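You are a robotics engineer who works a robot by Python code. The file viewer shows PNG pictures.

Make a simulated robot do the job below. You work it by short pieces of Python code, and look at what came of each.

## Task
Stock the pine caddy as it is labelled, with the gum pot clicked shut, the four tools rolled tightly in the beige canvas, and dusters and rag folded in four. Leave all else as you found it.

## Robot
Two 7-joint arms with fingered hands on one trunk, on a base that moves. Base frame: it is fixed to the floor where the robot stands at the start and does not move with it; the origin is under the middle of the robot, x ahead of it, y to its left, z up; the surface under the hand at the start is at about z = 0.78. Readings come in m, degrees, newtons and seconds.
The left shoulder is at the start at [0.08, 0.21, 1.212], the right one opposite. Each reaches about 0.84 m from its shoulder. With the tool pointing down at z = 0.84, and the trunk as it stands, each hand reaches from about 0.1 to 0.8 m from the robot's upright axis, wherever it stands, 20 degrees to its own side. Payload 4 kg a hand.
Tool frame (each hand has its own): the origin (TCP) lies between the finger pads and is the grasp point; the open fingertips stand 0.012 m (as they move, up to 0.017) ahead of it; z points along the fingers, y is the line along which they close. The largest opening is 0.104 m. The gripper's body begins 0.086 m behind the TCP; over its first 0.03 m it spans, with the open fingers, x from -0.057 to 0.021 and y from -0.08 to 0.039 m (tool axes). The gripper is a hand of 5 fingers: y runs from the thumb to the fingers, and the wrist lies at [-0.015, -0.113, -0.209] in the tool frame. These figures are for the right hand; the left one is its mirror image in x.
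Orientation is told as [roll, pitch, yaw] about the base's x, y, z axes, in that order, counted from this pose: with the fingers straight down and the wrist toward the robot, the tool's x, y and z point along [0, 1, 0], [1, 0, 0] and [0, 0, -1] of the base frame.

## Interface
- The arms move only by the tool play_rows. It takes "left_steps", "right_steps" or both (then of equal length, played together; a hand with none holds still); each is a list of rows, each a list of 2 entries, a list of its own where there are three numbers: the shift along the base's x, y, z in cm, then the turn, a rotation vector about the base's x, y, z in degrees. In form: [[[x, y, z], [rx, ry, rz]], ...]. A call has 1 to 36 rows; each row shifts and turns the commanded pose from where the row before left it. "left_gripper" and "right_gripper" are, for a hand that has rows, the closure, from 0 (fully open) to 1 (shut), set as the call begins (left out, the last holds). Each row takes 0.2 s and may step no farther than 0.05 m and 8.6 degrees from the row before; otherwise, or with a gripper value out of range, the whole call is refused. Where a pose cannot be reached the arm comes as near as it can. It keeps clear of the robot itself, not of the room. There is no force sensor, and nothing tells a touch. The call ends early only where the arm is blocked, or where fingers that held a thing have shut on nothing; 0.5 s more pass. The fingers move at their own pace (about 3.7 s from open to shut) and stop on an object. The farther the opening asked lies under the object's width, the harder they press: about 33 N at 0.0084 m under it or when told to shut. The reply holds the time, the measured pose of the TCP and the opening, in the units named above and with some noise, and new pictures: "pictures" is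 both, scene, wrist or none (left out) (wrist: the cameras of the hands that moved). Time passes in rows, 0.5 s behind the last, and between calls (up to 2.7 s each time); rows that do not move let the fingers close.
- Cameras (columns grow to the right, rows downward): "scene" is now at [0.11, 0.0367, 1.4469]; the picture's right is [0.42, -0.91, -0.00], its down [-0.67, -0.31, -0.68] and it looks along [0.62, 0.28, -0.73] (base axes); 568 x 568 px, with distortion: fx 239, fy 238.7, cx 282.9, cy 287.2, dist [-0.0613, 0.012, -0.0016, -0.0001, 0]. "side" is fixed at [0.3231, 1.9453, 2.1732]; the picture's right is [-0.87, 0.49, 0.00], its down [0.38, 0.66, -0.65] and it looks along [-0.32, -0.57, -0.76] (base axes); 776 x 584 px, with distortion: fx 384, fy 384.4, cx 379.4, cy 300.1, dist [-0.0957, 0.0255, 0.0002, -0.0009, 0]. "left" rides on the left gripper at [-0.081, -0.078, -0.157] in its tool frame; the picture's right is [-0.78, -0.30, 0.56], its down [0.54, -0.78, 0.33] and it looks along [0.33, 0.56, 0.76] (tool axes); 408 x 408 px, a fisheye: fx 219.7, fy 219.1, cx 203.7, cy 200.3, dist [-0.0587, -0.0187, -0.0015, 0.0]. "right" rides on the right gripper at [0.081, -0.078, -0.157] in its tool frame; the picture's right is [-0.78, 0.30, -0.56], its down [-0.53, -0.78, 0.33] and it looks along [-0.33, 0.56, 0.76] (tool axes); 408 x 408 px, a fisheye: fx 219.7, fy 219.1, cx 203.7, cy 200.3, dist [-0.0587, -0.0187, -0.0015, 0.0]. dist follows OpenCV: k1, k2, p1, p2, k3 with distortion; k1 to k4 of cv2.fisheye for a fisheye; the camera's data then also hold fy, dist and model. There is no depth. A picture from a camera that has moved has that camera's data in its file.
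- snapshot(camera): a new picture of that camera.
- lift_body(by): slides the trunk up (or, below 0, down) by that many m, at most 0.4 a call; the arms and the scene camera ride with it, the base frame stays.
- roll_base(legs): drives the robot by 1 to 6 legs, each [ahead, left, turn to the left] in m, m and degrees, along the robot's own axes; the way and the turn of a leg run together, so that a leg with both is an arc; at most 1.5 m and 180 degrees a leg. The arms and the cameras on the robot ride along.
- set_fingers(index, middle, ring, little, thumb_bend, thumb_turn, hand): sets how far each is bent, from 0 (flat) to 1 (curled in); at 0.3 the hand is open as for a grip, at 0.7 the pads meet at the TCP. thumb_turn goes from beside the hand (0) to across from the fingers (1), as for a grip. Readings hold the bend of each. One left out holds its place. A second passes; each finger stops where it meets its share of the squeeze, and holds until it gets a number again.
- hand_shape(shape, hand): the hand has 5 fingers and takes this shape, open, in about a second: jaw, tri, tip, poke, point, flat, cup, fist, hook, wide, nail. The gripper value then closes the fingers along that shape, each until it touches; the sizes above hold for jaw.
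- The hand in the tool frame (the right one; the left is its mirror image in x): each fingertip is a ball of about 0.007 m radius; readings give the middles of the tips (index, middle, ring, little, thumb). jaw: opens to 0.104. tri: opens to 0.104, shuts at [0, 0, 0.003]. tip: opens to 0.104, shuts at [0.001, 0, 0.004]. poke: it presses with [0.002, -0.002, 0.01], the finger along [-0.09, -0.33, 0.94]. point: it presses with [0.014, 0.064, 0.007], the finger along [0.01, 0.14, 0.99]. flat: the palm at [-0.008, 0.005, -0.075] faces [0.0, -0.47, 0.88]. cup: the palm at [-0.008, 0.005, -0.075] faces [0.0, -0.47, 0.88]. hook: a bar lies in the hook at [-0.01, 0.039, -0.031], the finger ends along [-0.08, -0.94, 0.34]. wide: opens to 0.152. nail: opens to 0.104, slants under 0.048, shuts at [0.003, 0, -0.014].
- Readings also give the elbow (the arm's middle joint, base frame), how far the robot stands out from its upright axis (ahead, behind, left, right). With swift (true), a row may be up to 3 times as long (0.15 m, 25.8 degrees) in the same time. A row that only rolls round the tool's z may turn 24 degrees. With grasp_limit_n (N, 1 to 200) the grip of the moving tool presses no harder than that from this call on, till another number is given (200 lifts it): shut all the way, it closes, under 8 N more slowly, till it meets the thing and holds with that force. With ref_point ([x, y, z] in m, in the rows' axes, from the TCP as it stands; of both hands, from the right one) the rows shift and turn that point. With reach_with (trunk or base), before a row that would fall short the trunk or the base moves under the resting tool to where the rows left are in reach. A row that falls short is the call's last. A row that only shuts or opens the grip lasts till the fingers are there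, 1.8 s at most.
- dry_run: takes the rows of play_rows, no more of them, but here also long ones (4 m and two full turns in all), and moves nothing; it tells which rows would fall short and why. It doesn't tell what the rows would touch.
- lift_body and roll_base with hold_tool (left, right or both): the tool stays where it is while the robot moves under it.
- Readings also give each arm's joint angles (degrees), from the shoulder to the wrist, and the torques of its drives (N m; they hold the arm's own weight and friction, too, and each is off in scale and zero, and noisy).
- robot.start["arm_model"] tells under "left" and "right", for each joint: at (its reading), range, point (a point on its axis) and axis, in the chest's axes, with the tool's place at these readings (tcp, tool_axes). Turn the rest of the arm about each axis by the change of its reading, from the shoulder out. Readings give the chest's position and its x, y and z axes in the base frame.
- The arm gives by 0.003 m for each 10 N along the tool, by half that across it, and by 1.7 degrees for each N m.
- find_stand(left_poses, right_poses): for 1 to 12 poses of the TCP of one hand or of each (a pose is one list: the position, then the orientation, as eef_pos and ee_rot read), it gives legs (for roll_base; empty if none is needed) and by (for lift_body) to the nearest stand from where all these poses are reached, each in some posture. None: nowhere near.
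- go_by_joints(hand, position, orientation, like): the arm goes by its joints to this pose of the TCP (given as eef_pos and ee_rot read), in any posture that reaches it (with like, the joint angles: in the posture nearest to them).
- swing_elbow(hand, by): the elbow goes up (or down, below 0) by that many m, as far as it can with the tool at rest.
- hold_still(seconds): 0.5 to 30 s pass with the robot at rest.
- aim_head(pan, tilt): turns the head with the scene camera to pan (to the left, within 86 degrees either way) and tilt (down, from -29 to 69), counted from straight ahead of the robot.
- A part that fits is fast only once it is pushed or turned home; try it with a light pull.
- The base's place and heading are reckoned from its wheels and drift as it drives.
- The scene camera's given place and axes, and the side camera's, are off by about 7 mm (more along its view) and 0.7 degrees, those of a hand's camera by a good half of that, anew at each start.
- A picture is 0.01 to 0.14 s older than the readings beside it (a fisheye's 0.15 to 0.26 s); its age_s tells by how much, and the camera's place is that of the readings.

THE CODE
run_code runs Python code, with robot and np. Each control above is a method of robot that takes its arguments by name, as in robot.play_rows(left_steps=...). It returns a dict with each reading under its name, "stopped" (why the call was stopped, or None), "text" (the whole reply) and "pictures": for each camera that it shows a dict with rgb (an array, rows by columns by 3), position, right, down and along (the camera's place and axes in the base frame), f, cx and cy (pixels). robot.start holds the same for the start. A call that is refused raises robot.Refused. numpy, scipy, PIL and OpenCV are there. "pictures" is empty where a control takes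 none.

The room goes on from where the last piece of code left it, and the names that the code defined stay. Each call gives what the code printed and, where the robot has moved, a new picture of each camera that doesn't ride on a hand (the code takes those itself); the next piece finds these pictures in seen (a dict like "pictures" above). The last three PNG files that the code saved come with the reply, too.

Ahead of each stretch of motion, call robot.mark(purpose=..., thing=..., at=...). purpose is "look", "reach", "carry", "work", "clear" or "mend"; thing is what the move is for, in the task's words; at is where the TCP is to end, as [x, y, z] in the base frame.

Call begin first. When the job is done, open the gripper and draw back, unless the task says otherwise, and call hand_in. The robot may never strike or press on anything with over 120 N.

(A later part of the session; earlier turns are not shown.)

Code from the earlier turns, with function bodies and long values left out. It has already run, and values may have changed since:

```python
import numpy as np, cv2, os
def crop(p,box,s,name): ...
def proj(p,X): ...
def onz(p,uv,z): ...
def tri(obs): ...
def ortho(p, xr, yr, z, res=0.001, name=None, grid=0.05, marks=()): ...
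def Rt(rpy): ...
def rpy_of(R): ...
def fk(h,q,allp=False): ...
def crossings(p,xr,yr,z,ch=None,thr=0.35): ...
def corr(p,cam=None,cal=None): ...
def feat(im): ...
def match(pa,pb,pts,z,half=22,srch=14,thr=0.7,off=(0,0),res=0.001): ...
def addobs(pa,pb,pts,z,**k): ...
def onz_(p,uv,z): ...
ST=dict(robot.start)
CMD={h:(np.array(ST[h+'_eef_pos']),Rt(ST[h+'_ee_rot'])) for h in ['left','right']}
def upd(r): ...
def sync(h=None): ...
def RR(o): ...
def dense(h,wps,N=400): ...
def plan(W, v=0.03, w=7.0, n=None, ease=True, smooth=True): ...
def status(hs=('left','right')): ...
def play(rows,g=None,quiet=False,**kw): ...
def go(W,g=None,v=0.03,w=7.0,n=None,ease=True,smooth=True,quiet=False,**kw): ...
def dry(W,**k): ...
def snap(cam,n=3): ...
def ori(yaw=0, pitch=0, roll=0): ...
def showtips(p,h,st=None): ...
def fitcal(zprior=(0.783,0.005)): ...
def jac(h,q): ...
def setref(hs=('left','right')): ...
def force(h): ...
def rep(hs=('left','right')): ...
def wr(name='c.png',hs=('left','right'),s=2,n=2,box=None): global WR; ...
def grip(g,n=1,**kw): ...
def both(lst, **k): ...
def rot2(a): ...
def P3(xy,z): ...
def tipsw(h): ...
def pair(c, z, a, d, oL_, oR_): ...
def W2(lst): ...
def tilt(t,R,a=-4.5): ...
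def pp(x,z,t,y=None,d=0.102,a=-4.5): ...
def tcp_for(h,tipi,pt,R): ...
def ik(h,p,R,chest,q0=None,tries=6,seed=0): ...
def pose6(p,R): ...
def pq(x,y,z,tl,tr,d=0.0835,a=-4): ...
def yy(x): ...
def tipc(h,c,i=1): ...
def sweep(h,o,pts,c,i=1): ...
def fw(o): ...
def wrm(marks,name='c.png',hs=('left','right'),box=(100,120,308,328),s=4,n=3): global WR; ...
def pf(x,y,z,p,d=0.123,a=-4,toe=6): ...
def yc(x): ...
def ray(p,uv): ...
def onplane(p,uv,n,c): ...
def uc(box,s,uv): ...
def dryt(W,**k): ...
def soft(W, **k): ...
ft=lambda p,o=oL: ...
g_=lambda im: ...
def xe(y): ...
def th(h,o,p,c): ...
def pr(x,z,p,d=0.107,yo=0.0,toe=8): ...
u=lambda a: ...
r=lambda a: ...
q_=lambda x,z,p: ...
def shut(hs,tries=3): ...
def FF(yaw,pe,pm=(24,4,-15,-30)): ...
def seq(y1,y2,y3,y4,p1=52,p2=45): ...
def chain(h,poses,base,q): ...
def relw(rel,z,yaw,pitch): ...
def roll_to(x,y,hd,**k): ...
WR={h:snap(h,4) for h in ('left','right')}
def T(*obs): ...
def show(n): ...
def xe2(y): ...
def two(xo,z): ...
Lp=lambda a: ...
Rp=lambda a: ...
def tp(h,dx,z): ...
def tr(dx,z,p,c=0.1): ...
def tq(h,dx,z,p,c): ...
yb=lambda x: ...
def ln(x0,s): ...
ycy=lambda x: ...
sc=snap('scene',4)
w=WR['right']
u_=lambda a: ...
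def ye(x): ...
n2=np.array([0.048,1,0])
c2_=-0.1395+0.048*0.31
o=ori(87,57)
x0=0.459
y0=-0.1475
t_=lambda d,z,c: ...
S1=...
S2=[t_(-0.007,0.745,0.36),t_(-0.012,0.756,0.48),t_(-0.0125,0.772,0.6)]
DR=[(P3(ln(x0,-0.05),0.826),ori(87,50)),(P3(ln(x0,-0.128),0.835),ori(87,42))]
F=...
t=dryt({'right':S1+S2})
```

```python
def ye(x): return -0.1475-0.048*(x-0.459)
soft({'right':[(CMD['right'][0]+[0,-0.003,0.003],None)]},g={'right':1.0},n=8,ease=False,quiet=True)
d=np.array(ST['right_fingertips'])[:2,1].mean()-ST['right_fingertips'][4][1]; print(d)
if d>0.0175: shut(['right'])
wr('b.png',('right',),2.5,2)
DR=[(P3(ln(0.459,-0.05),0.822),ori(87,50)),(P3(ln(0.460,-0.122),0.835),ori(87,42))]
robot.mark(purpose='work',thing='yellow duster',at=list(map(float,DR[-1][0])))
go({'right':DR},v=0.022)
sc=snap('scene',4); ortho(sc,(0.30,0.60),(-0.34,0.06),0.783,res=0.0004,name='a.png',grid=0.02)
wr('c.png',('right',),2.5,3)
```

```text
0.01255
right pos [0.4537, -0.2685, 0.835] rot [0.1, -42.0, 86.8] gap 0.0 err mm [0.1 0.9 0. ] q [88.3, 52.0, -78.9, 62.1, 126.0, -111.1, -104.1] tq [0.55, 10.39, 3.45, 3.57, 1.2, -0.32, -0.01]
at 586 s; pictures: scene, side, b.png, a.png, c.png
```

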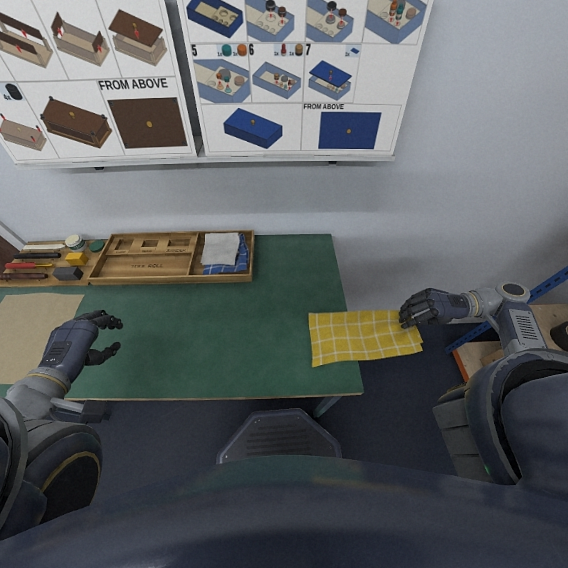

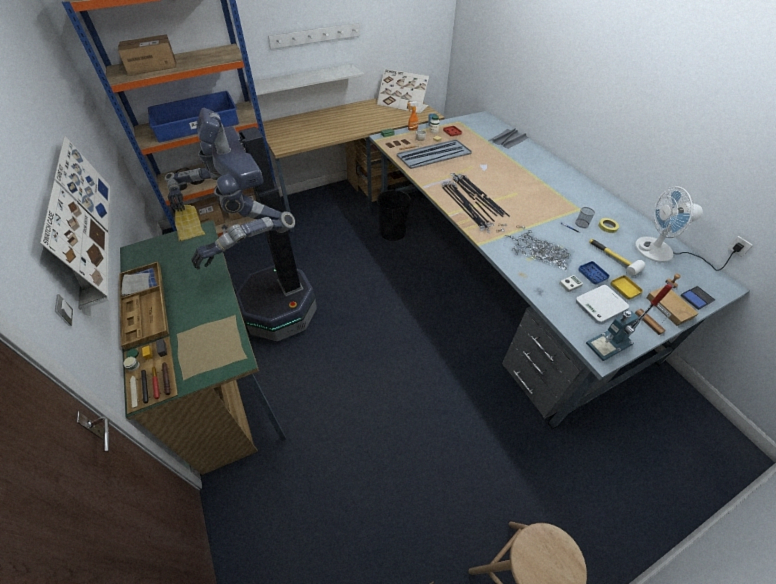

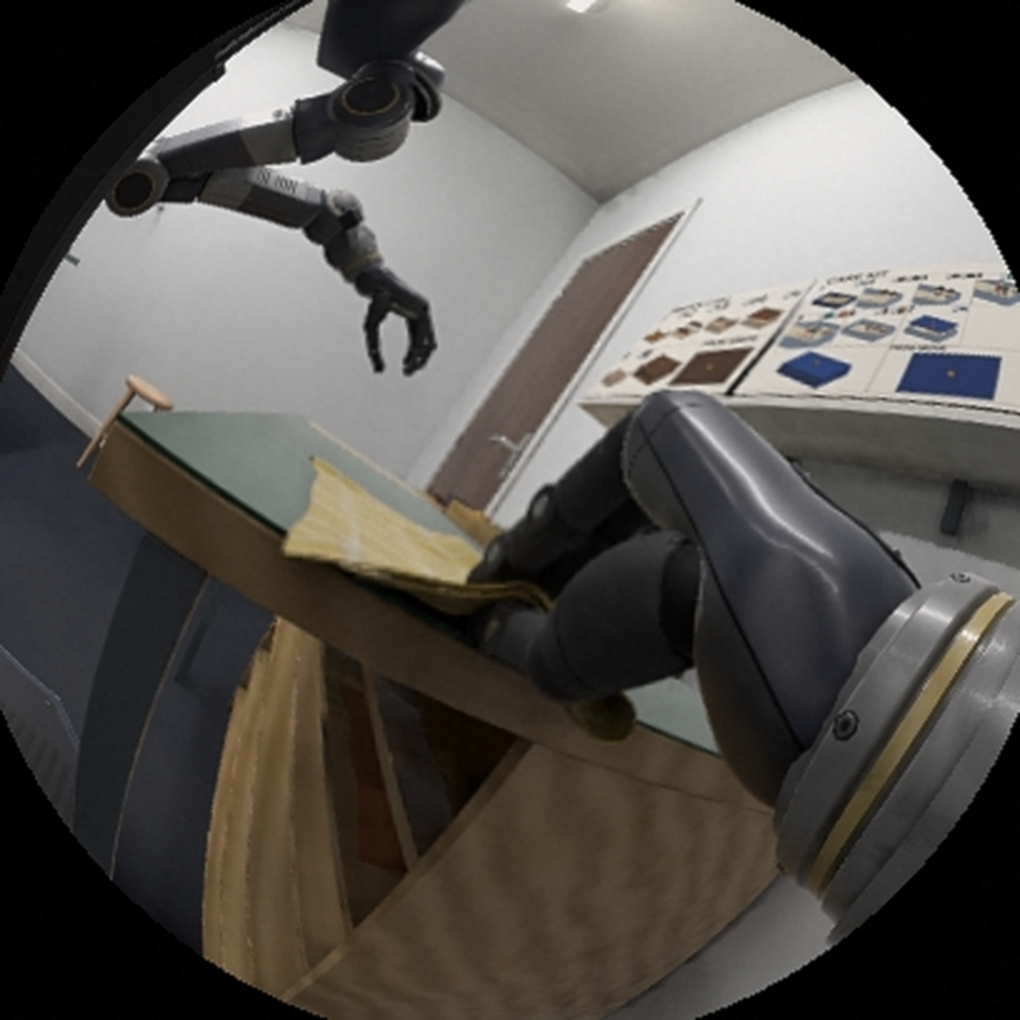

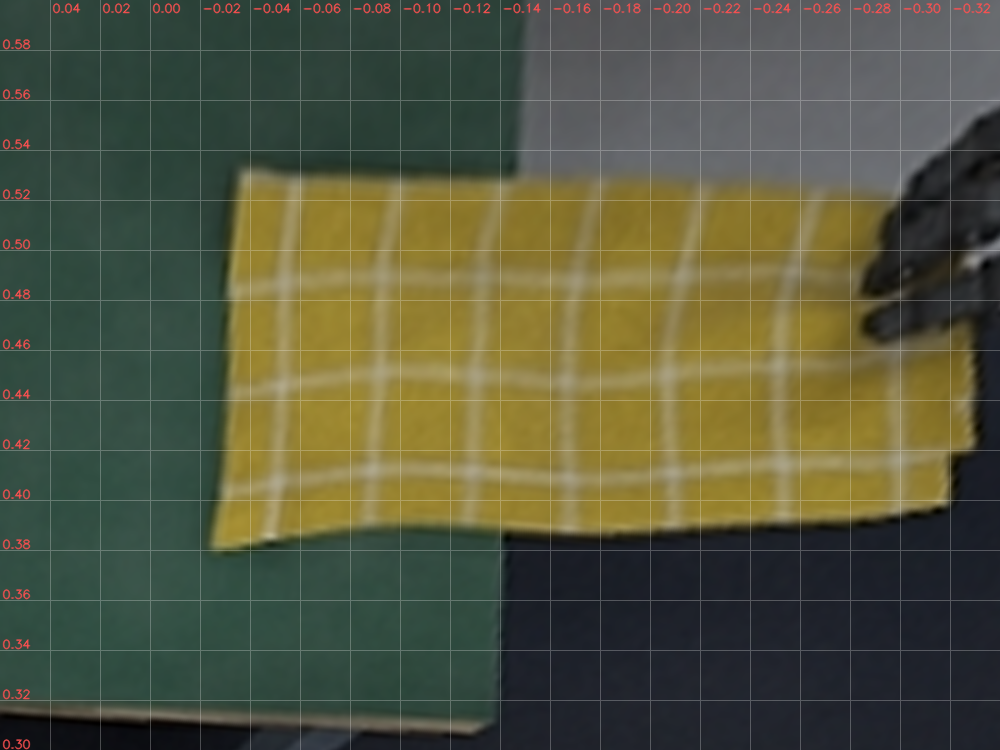

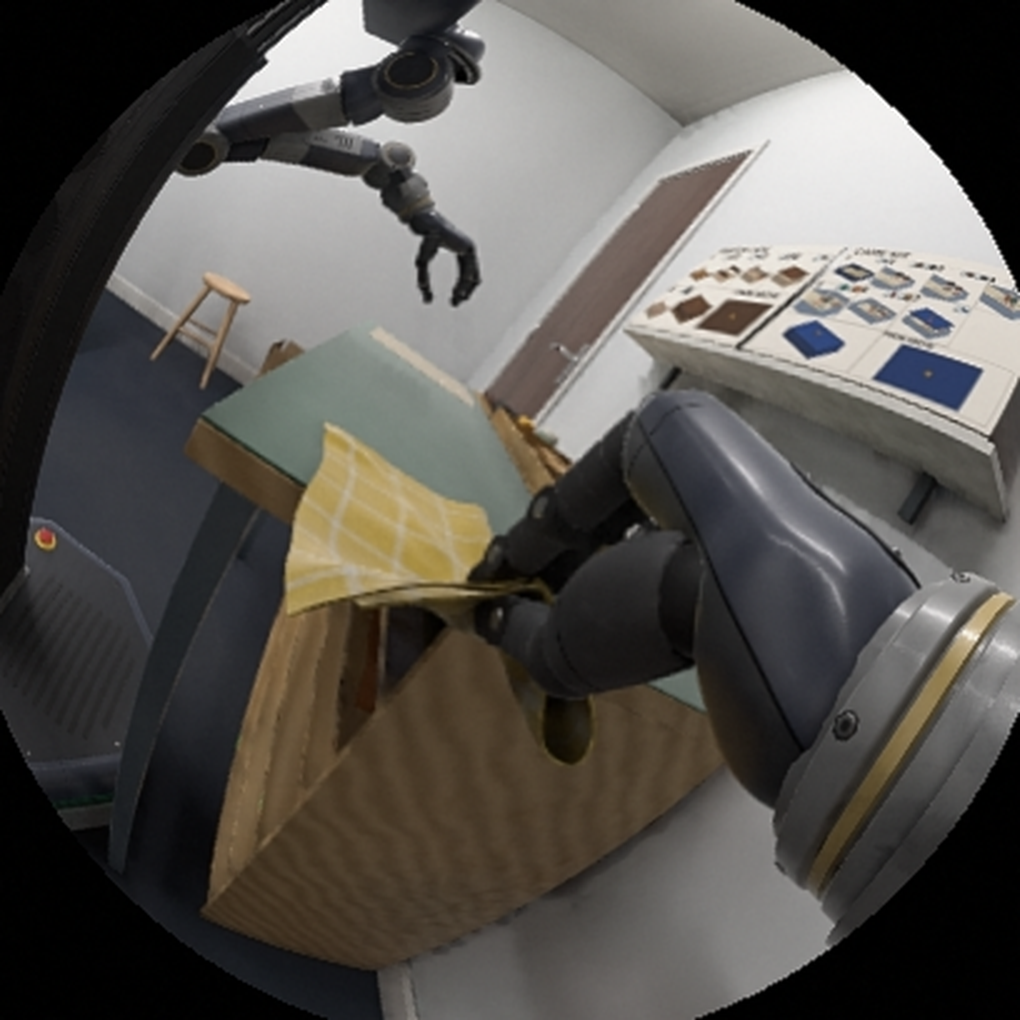

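```python
F=[((0.4545,-0.247,0.883),ori(87,24)),((0.457,-0.187,0.903),ori(87,4)),((0.459,-0.127,0.886),ori(86,-15)),((0.460,-0.083,0.848),ori(85.5,-30)),((0.461,-0.058,0.812),ori(85,-37))]
t=dryt({'right':F}); print(t)
if t.startswith('every'):
    robot.mark(purpose='work',thing='yellow duster',at=[0.461,-0.058,0.812])
    go({'right':F},v=0.019,w=5)
    sc=snap('scene',4); ortho(sc,(0.30,0.60),(-0.28,0.06),0.783,res=0.0004,name='a.png',grid=0.02)
    wr('c.png',('right',),2.5,3)
    sd=snap('side',6); crop(sd,(165,200,235,265),14,'b.png')
```

```text
every row is in reach
right pos [0.4616, -0.0577, 0.8122] rot [0.1, 37.1, 85.0] gap 0.0 err mm [0.6 0.3 0.2] q [34.4, 76.5, -100.3, 108.4, 73.9, -84.8, -8.9] tq [-0.27, 9.03, 3.88, 1.1, -0.12, 0.05, -0.01]
at 591 s; pictures: scene, side, a.png, c.png, b.png
```

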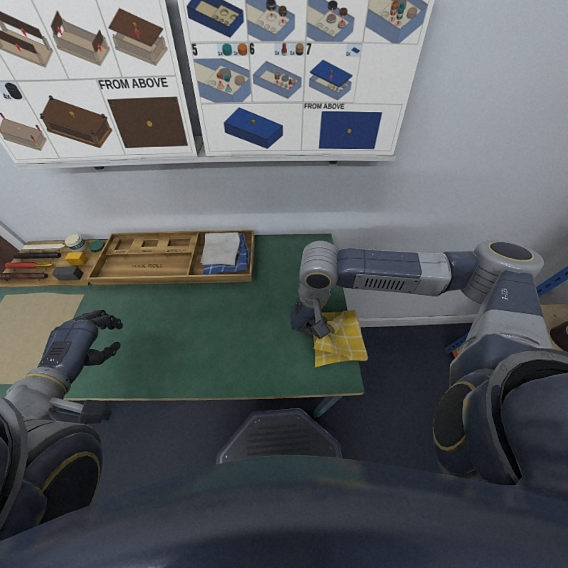

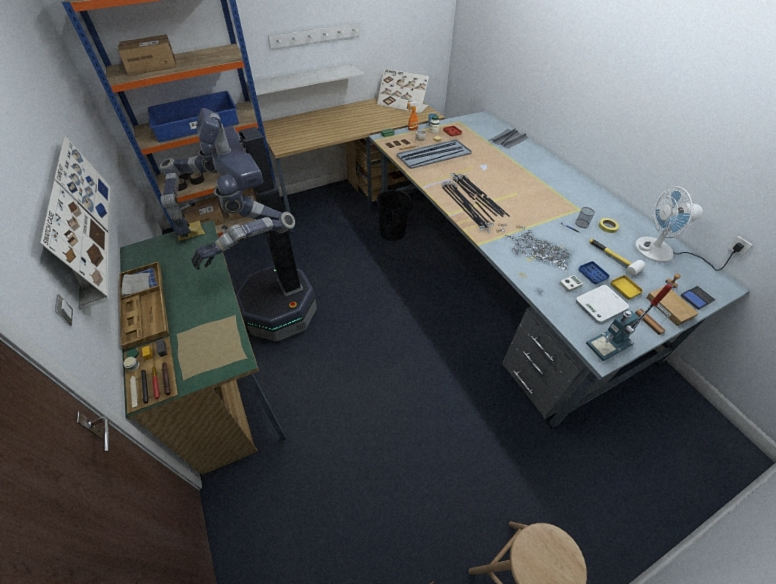

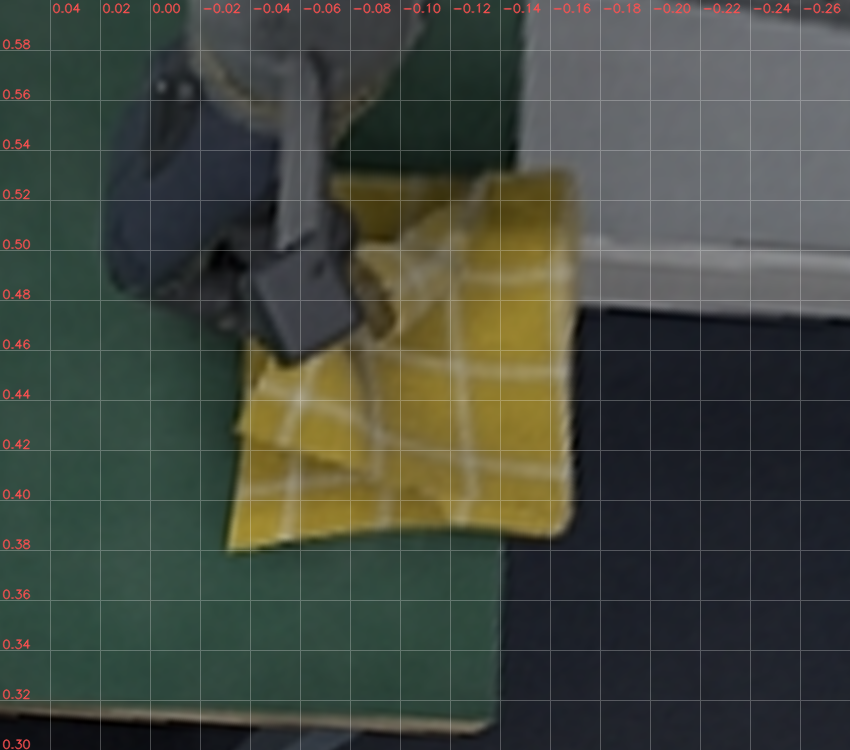

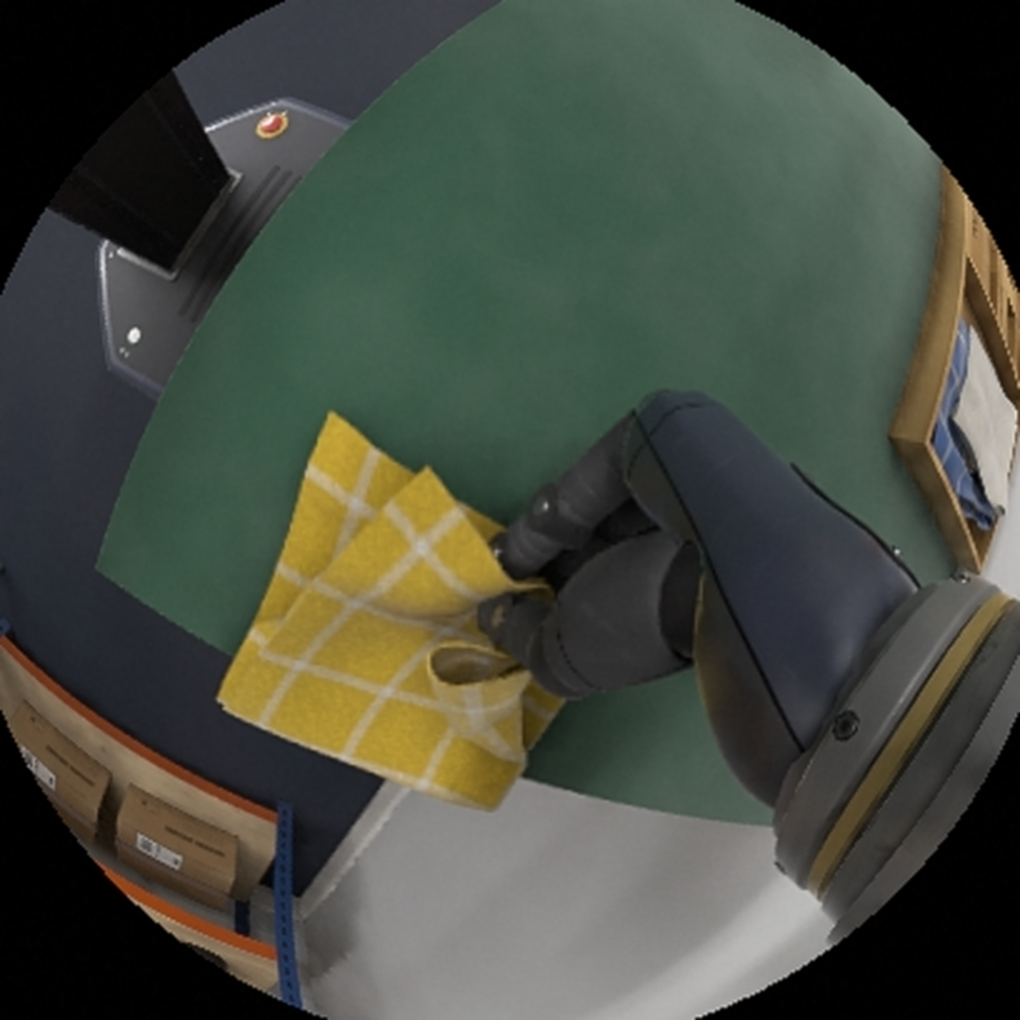

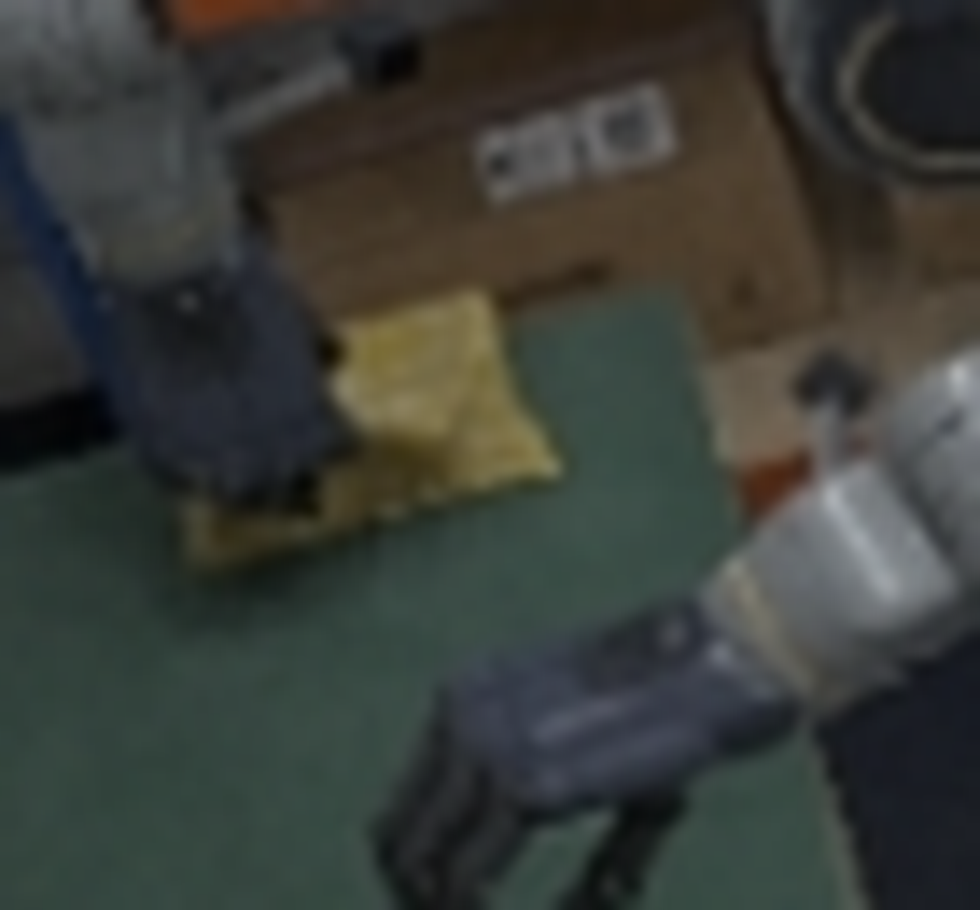

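```python
o=ori(85,-37)
W={'right':[((0.477,-0.044,0.813),o),((0.473,-0.010,0.833),ori(85,-33))]}
t=dryt(W); print(t)
if t.startswith('every'):
    robot.mark(purpose='clear',thing='yellow duster',at=[0.473,-0.010,0.833])
    try: grip({'right':0.78})
    except RuntimeError: pass
    go(W,v=0.012)
    sc=snap('scene',4); ortho(sc,(0.30,0.60),(-0.28,0.06),0.783,res=0.0004,name='a.png',grid=0.02)
    wr('c.png',('right',),2.5,3)
    ortho(WR['right'],(0.34,0.58),(-0.22,0.02),0.787,res=0.0003,name='b.png',grid=0.02)
```

```text
every row is in reach
right pos [0.4738, -0.0094, 0.8332] rot [-0.2, 33.0, 84.9] gap 0.0205 err mm [0.8 0.6 0.2] q [27.4, 77.4, -94.6, 104.8, 76.9, -84.9, -6.8] tq [-0.1, 10.32, 5.23, 1.06, 0.08, 0.01, 0.0]
at 594 s; pictures: scene, side, a.png, c.png, b.png
```

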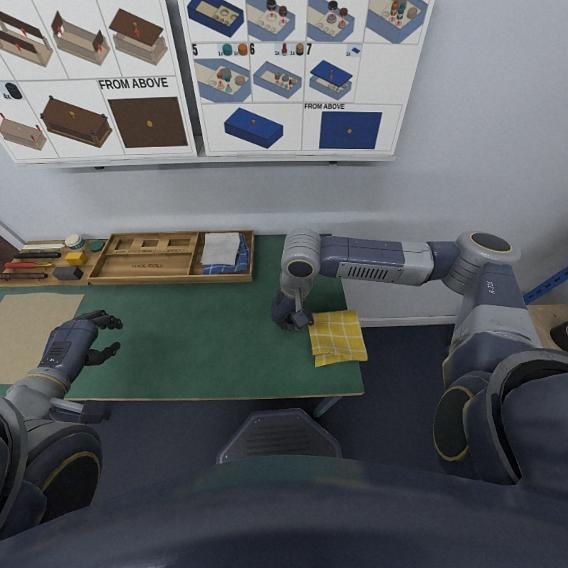

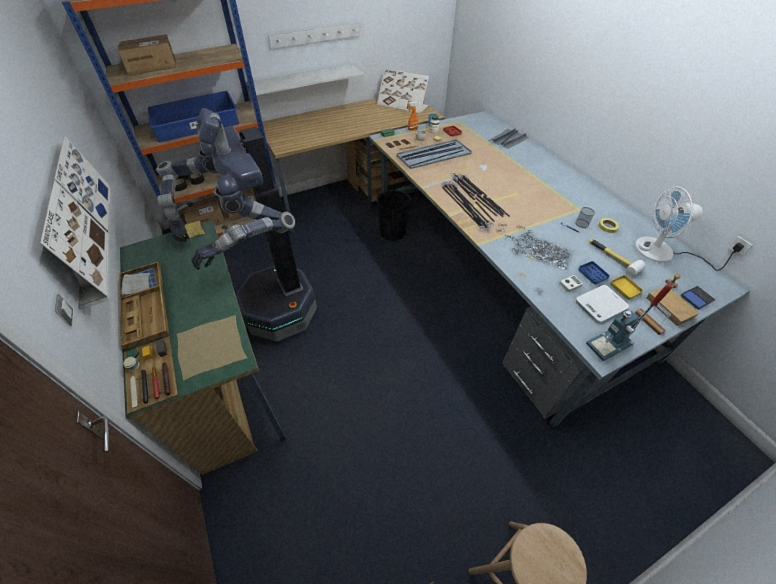

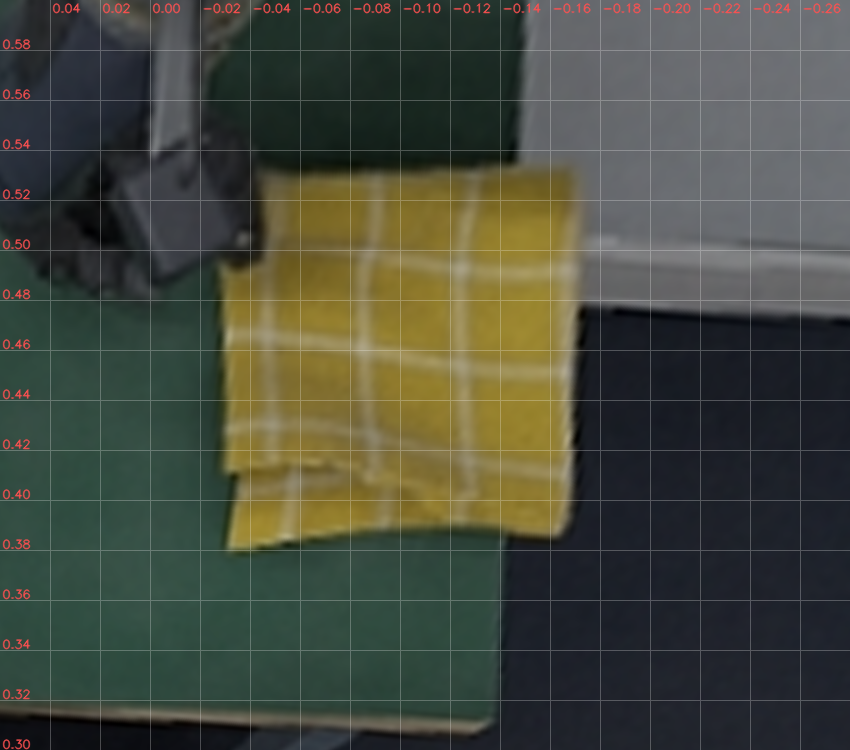

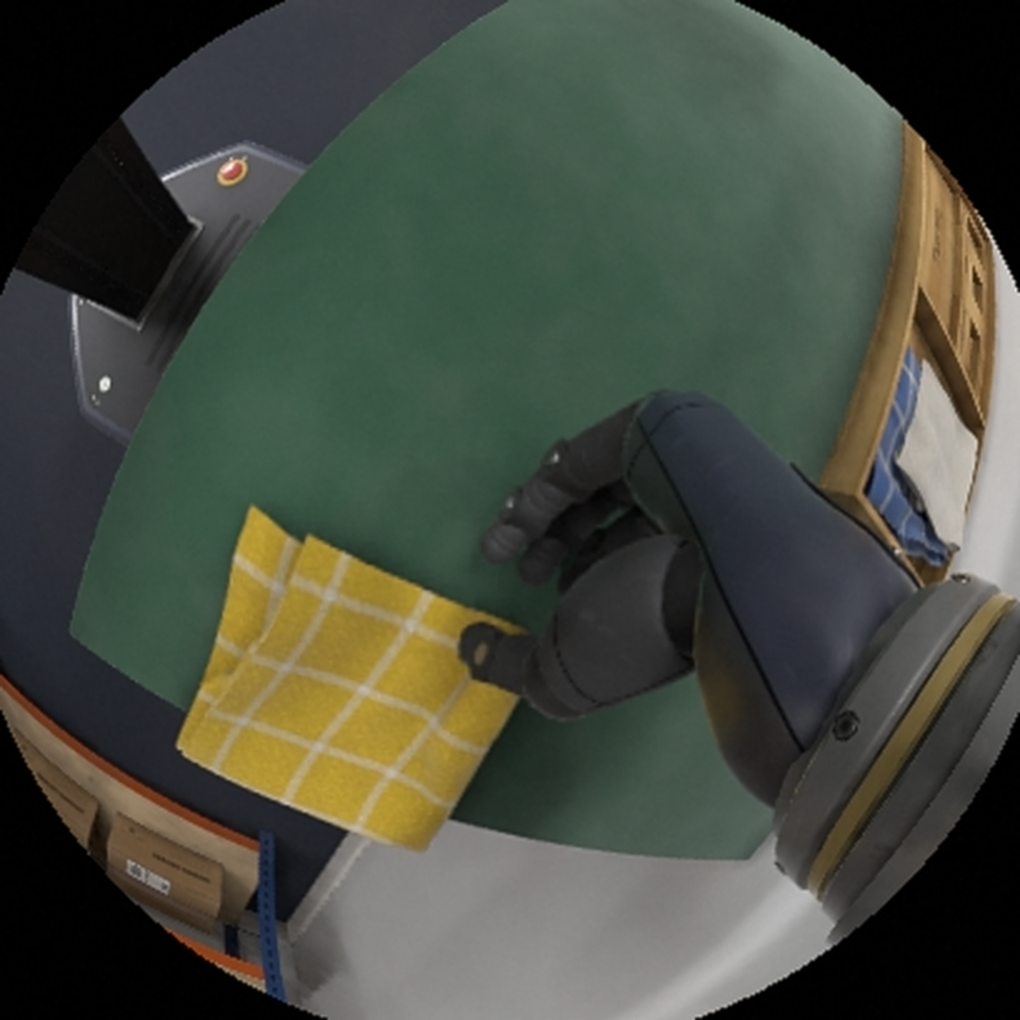

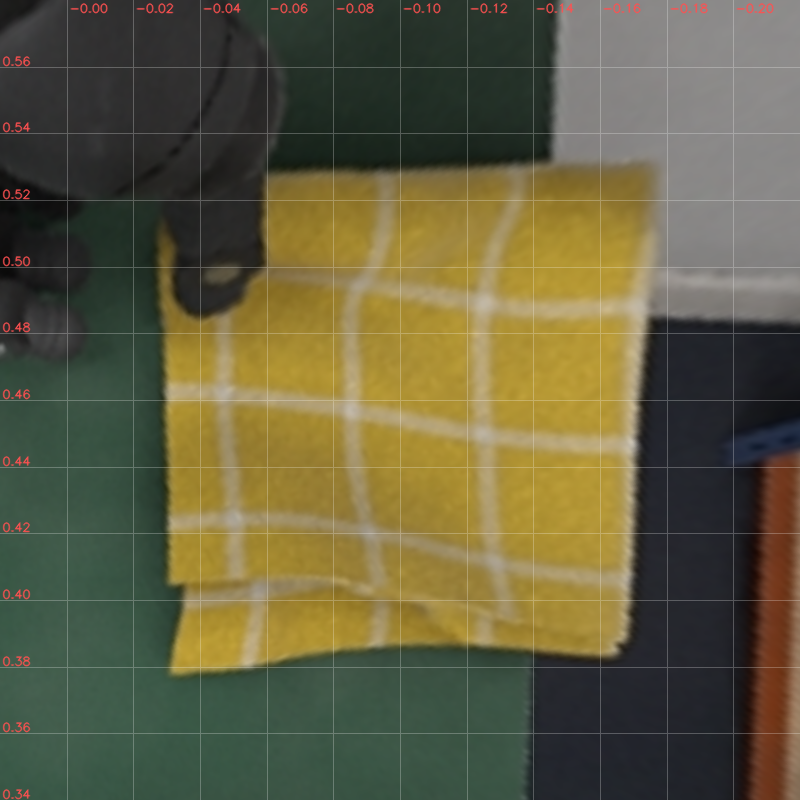

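```python
o=ori(87,52); x0=0.456; y0=-0.146
A=[((0.47,-0.05,0.868),ori(85,-18)),((0.465,-0.18,0.865),ori(86,18))]
S1=[th('right',o,p_,0.55) for p_ in [(x0,y0-0.07,0.785),(x0,y0-0.04,0.758),(x0,y0-0.013,0.760),(x0,y0-0.013,0.777)]]
LY=[((0.692,0.203,0.935),ori(-4,15)),((0.712,0.202,0.905),ori(-4,8)),((0.748,0.200,0.872),ori(-4,2)),((0.78,0.198,0.846),ori(-4,0))]
E=((0.665,0.20,0.975),ori(-4,22))
print(dryt({'right':A+S1}))
for nm,C in {'b':[((0.47,-0.13,0.88),ori(76,48)),((0.53,-0.05,0.96),ori(50,42)),((0.61,0.10,0.98),ori(15,30)),E],
  'a':[((0.47,-0.14,0.87),ori(66,52)),((0.53,-0.10,0.95),ori(25,48)),((0.61,0.05,0.98),ori(5,38)),E],
  'c':[((0.48,-0.13,0.89),ori(80,45)),((0.56,-0.03,0.96),ori(65,35)),((0.63,0.12,0.975),ori(35,30)),E]}.items():
    for cz in (1.137,1.21):
        out,qs=chain('right',S1+C+LY,(0.115,0.067,cz,0),[87,30,-76,65,120,-108,-104]); print(nm,cz,np.round(out,1),qs[-5],qs[-1])
robot.mark(purpose='reach',thing='yellow duster',at=list(map(float,S1[-1][0])))
go({'right':A+S1[:2]},g={'right':0.55},v=0.03,w=7,quiet=True)
wr('b.png',('right',),2.5,2)
go({'right':S1[2:]},v=0.012)
wr('c.png',('right',),2.5,2)
```

```text
every row is in reach
b 1.137 [0.  0.  0.  0.  0.  0.  0.  0.  0.9 3.3 6.7 9.3] [ 101.  -62. -129.   76.  -75.  -62.   27.] [ 105.  -64. -102.   65.  -78.  -38.   25.]
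b 1.21 [0.  0.  0.  0.  0.  0.  0.  0.  0.  2.5 6.6 9.7] [  96.  -60. -115.   74.  -81.  -49.   32.] [105. -64. -92.  61. -87. -29.  31.]
a 1.137 [0.  0.  0.  0.  0.  0.  0.  0.  0.9 3.3 6.7 9.3] [ 100.  -64. -125.   76.  -77.  -59.   26.] [ 105.  -64. -102.   65.  -78.  -38.   25.]
a 1.21 [0.  0.  0.  0.  0.  0.  0.  0.  0.  2.5 6.6 9.7] [  95.  -62. -110.   74.  -85.  -46.   32.] [105. -64. -92.  61. -87. -29.  31.]
c 1.137 [0. 0. 0. 0. 0. 0. 0. 0. 0. 0. 0. 0.] [-23.  60. -47.  76. -12. -96.  62.] [-30.  74. -35.  19.   6. -64.  51.]
c 1.21 [0.  0.  0.  0.  0.  0.  0.  0.  0.  0.  0.  0.1] [-32.  46. -31.  74. -29. -85.  58.] [-35.  73. -20.   4. -11. -51.  54.]
right pos [0.4567, -0.1424, 0.8024] rot [0.1, -51.9, 86.8] gap 0.045 err mm [-0.2 -0.  -0.8] q [92.2, 37.8, -89.7, 72.0, 125.5, -99.7, -104.3] tq [0.0, 6.68, 2.6, 3.92, 1.28, -0.48, -0.13]
at 600 s; pictures: scene, side, b.png, c.png
```

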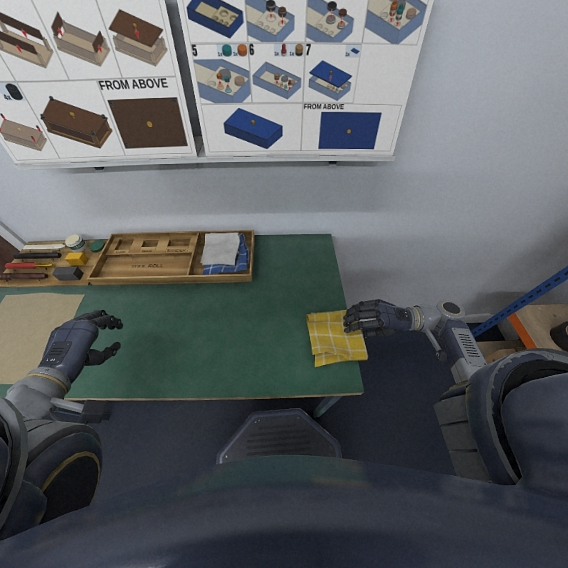

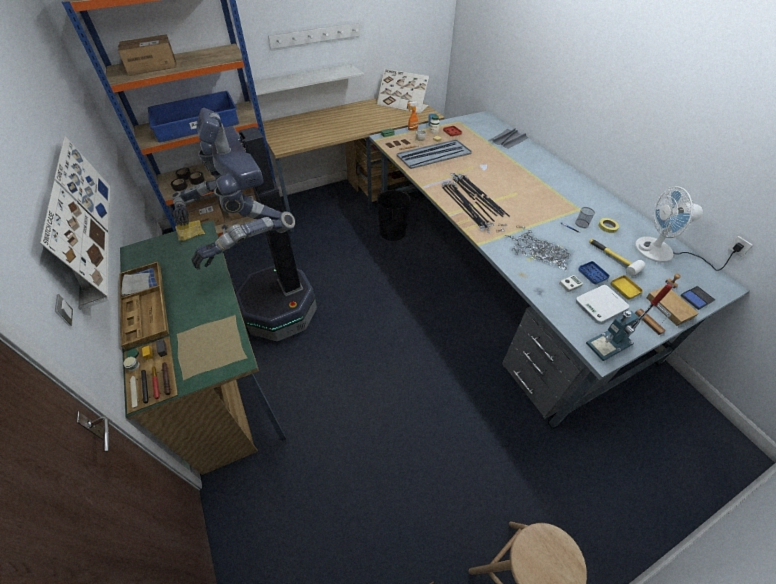

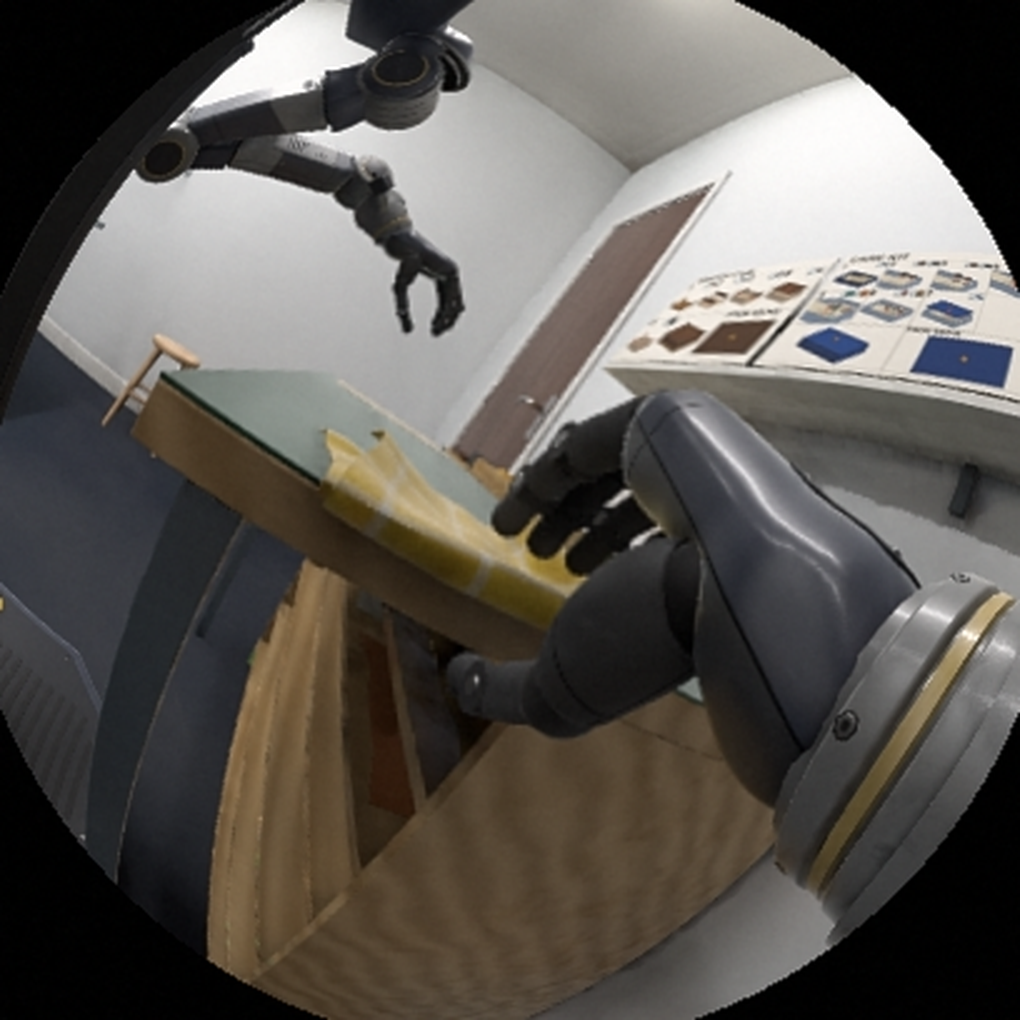

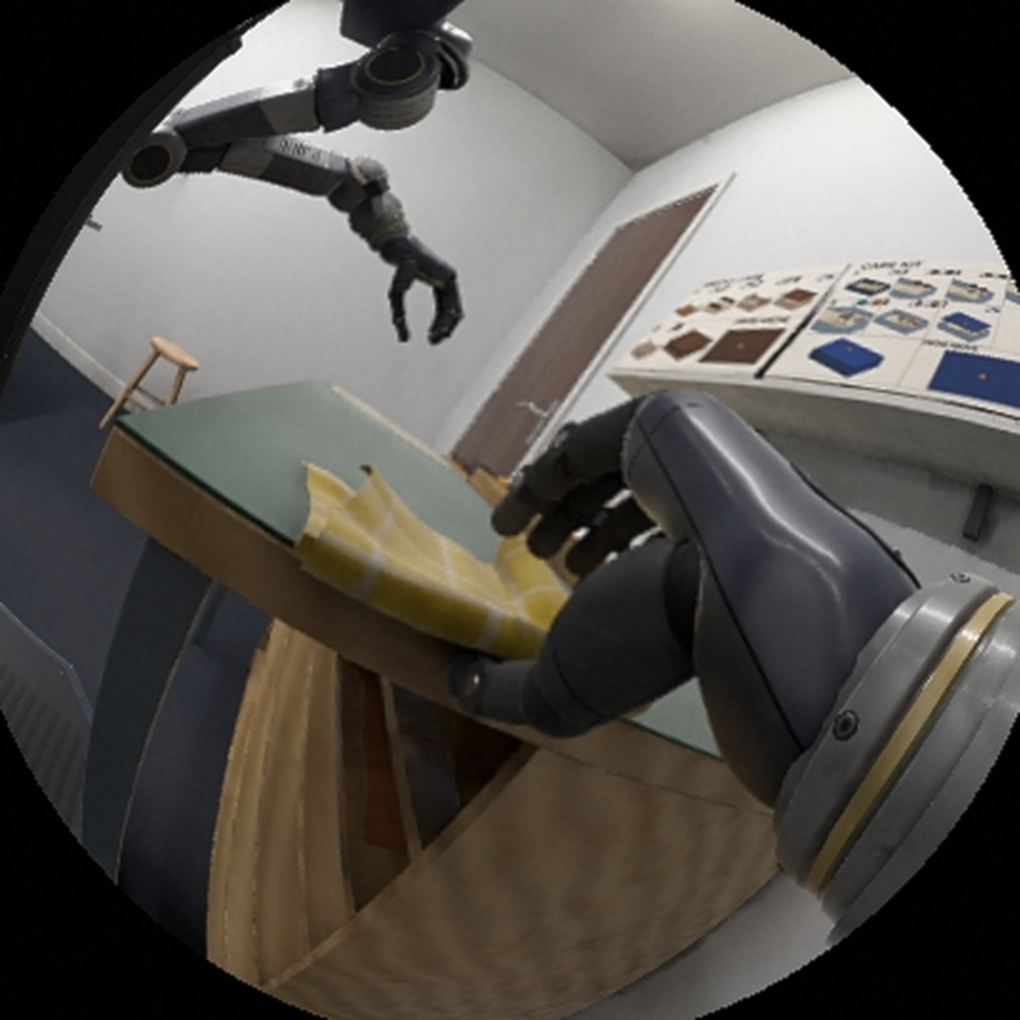

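```python
shut(['right'])
C=[((0.472,-0.13,0.885),ori(82,46)),((0.55,-0.04,0.96),ori(65,35)),((0.62,0.11,0.978),ori(35,30)),((0.668,0.20,0.972),ori(-4,22))]
rows=plan({'right':C+LY},v=0.033,w=7); print(len(rows['right']))
t=robot.dry_run(right_steps=rows['right'][:36])['text'].split('\n')[0]; print(t)
if t.startswith('every'):
    robot.mark(purpose='carry',thing='yellow duster',at=[0.78,0.198,0.846])
    go({'right':C+[((0.688,0.203,0.95),ori(-4,17))]},v=0.033,w=7)
    wr('c.png',('right',),4,3,box=(40,140,300,370))
    s=snap('side',6); crop(s,(105,220,185,310),10,'sd.png')
    p=snap('scene',5); crop(p,(180,180,290,290),9,'sc.png')
```

```text
tip gap [0.0156]
28
every row is in reach
right pos [0.6888, 0.204, 0.9493] rot [-0.1, -17.2, -4.1] gap 0.0 err mm [ 0.8  1.  -0.7] q [-16.1, 67.9, -60.4, 70.5, 4.6, -92.4, 69.7] tq [0.46, 14.25, 3.07, 3.23, -1.1, 0.42, -0.02]
at 609 s; pictures: scene, side, c.png, sd.png, sc.png
```

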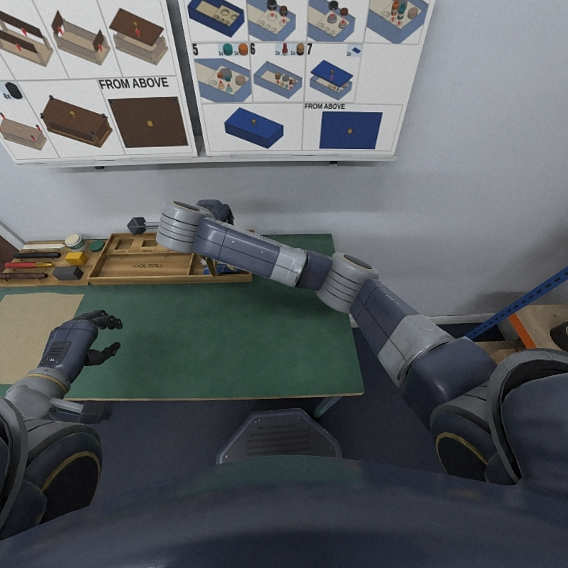

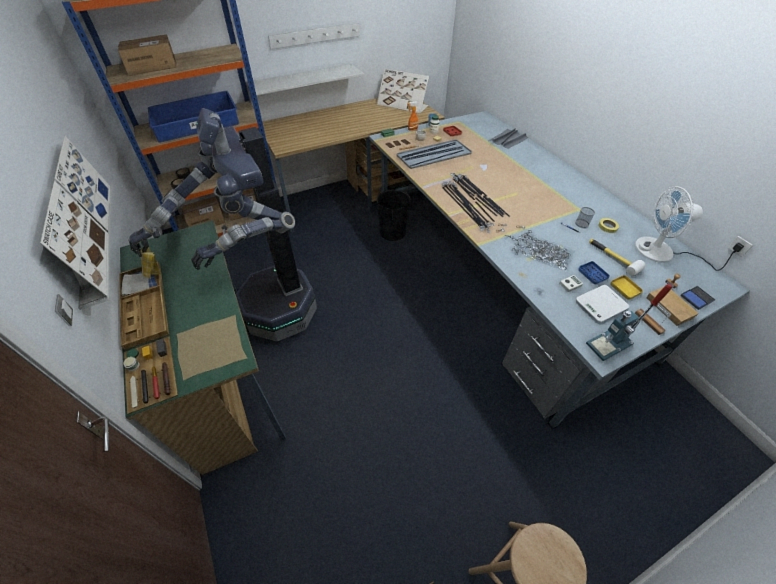

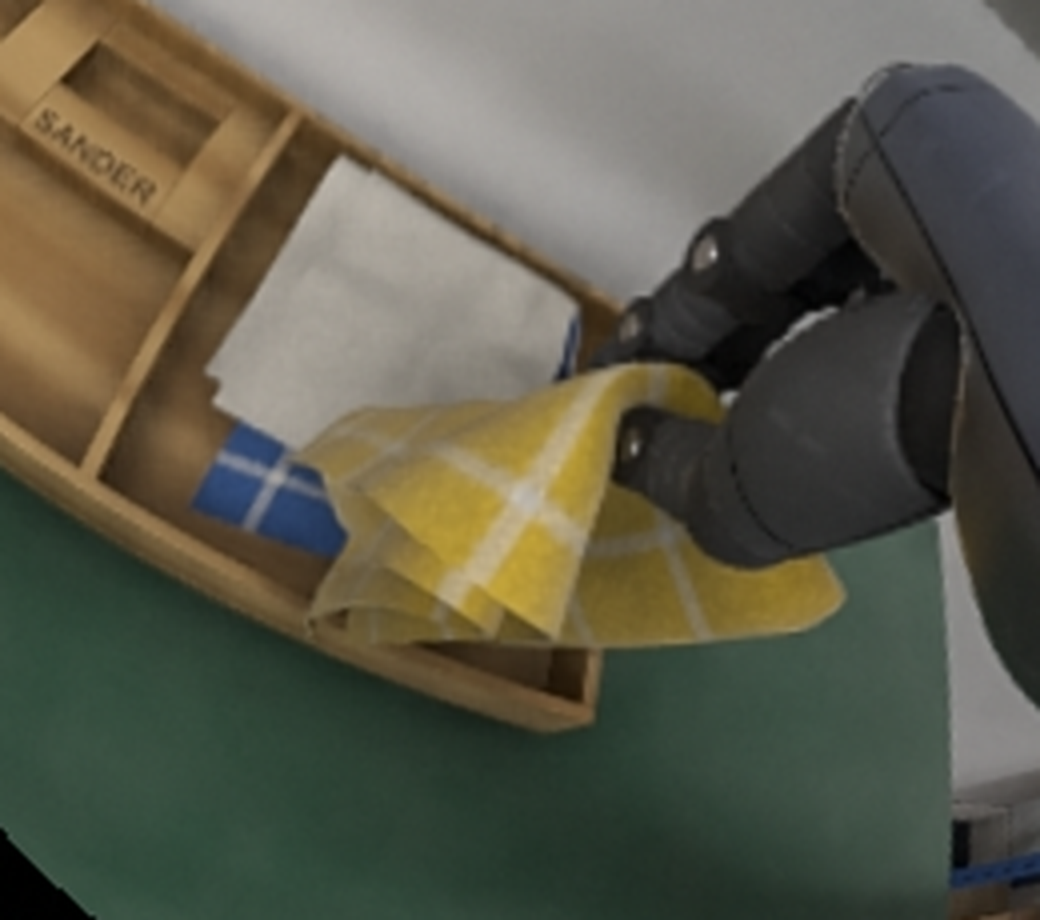

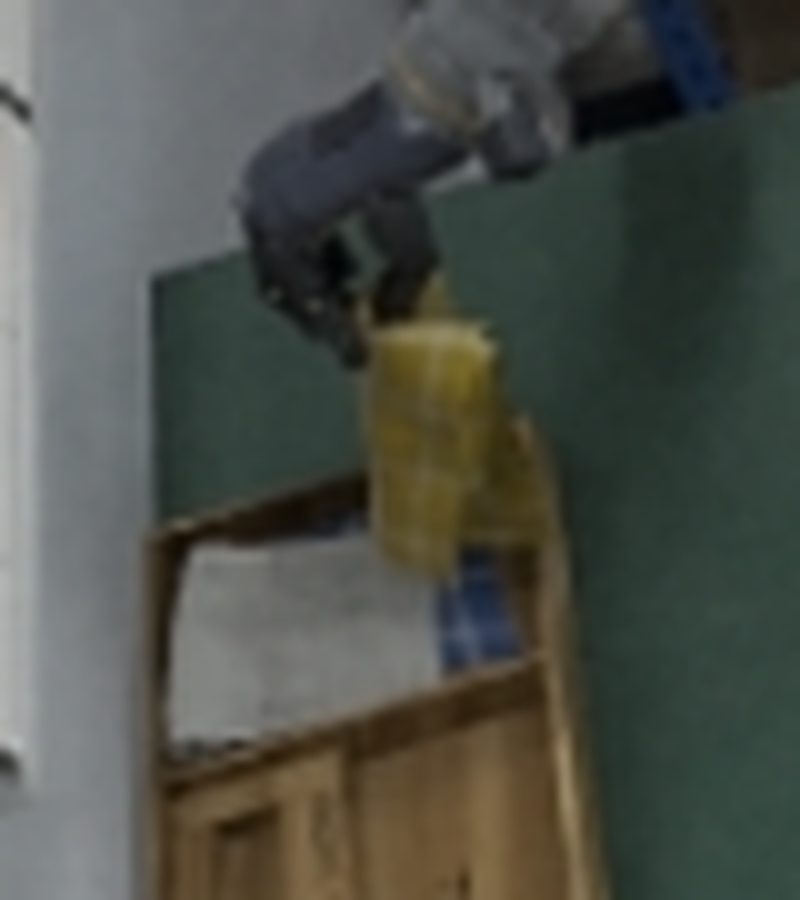

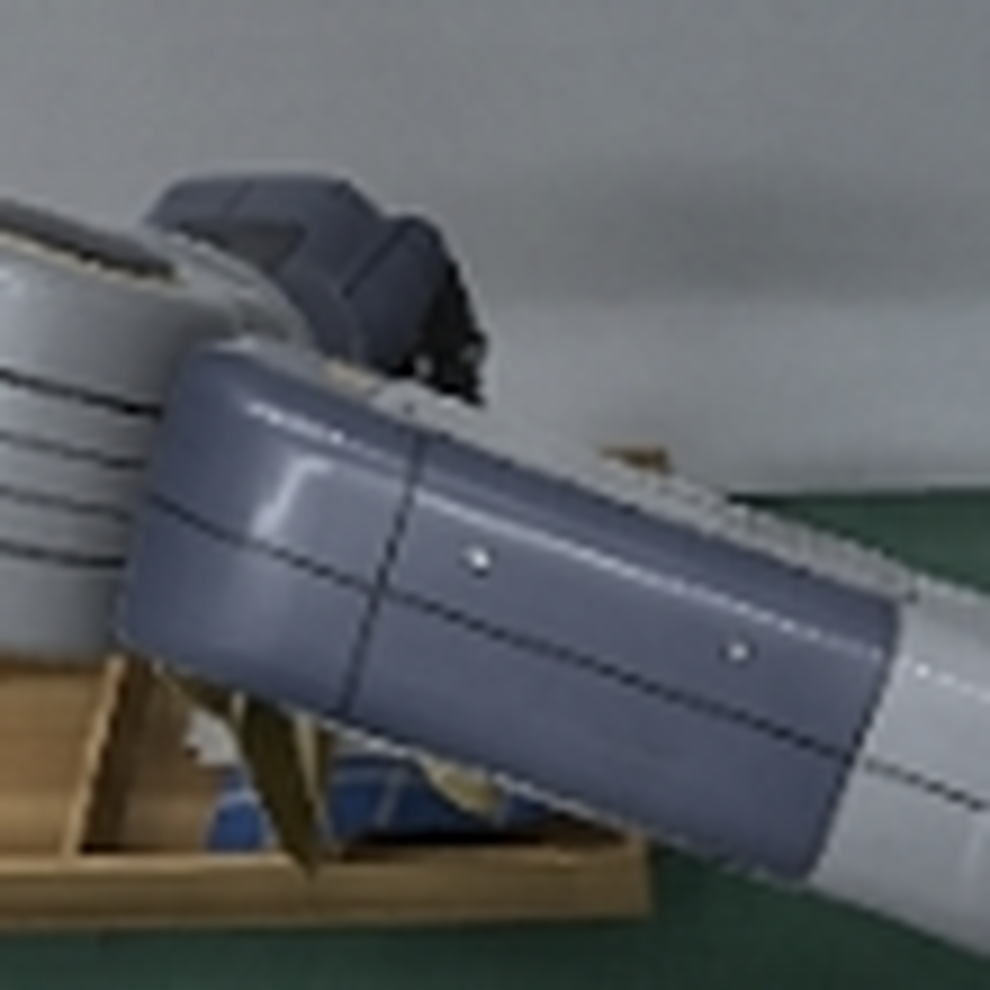

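```python
l=snap('left',6); uv=proj(l,np.array([0.68,0.2,0.88])).astype(int); print(uv)
bl=(max(0,uv[0]-70),max(0,uv[1]-70),uv[0]+70,uv[1]+70); print(bl)
crop(l,bl,7,'l.png')
bw=(40,140,300,370); bs=(105,220,185,310); bp=(180,180,290,290)
print(tri([(WR['right'],uc(bw,4,(310,630))),(p,uc(bp,9,(312,872))),(s,uc(bs,10,(548,540)))]))
```

```text
[295 110]
(np.int64(225), np.int64(40), np.int64(365), np.int64(180))
(array([0.649 , 0.2287, 0.8233]), [array([ 2. , -0.4]), array([-0.4, -0.6]), array([0.7, 0.3])])
at 609 s; pictures: l.png
```

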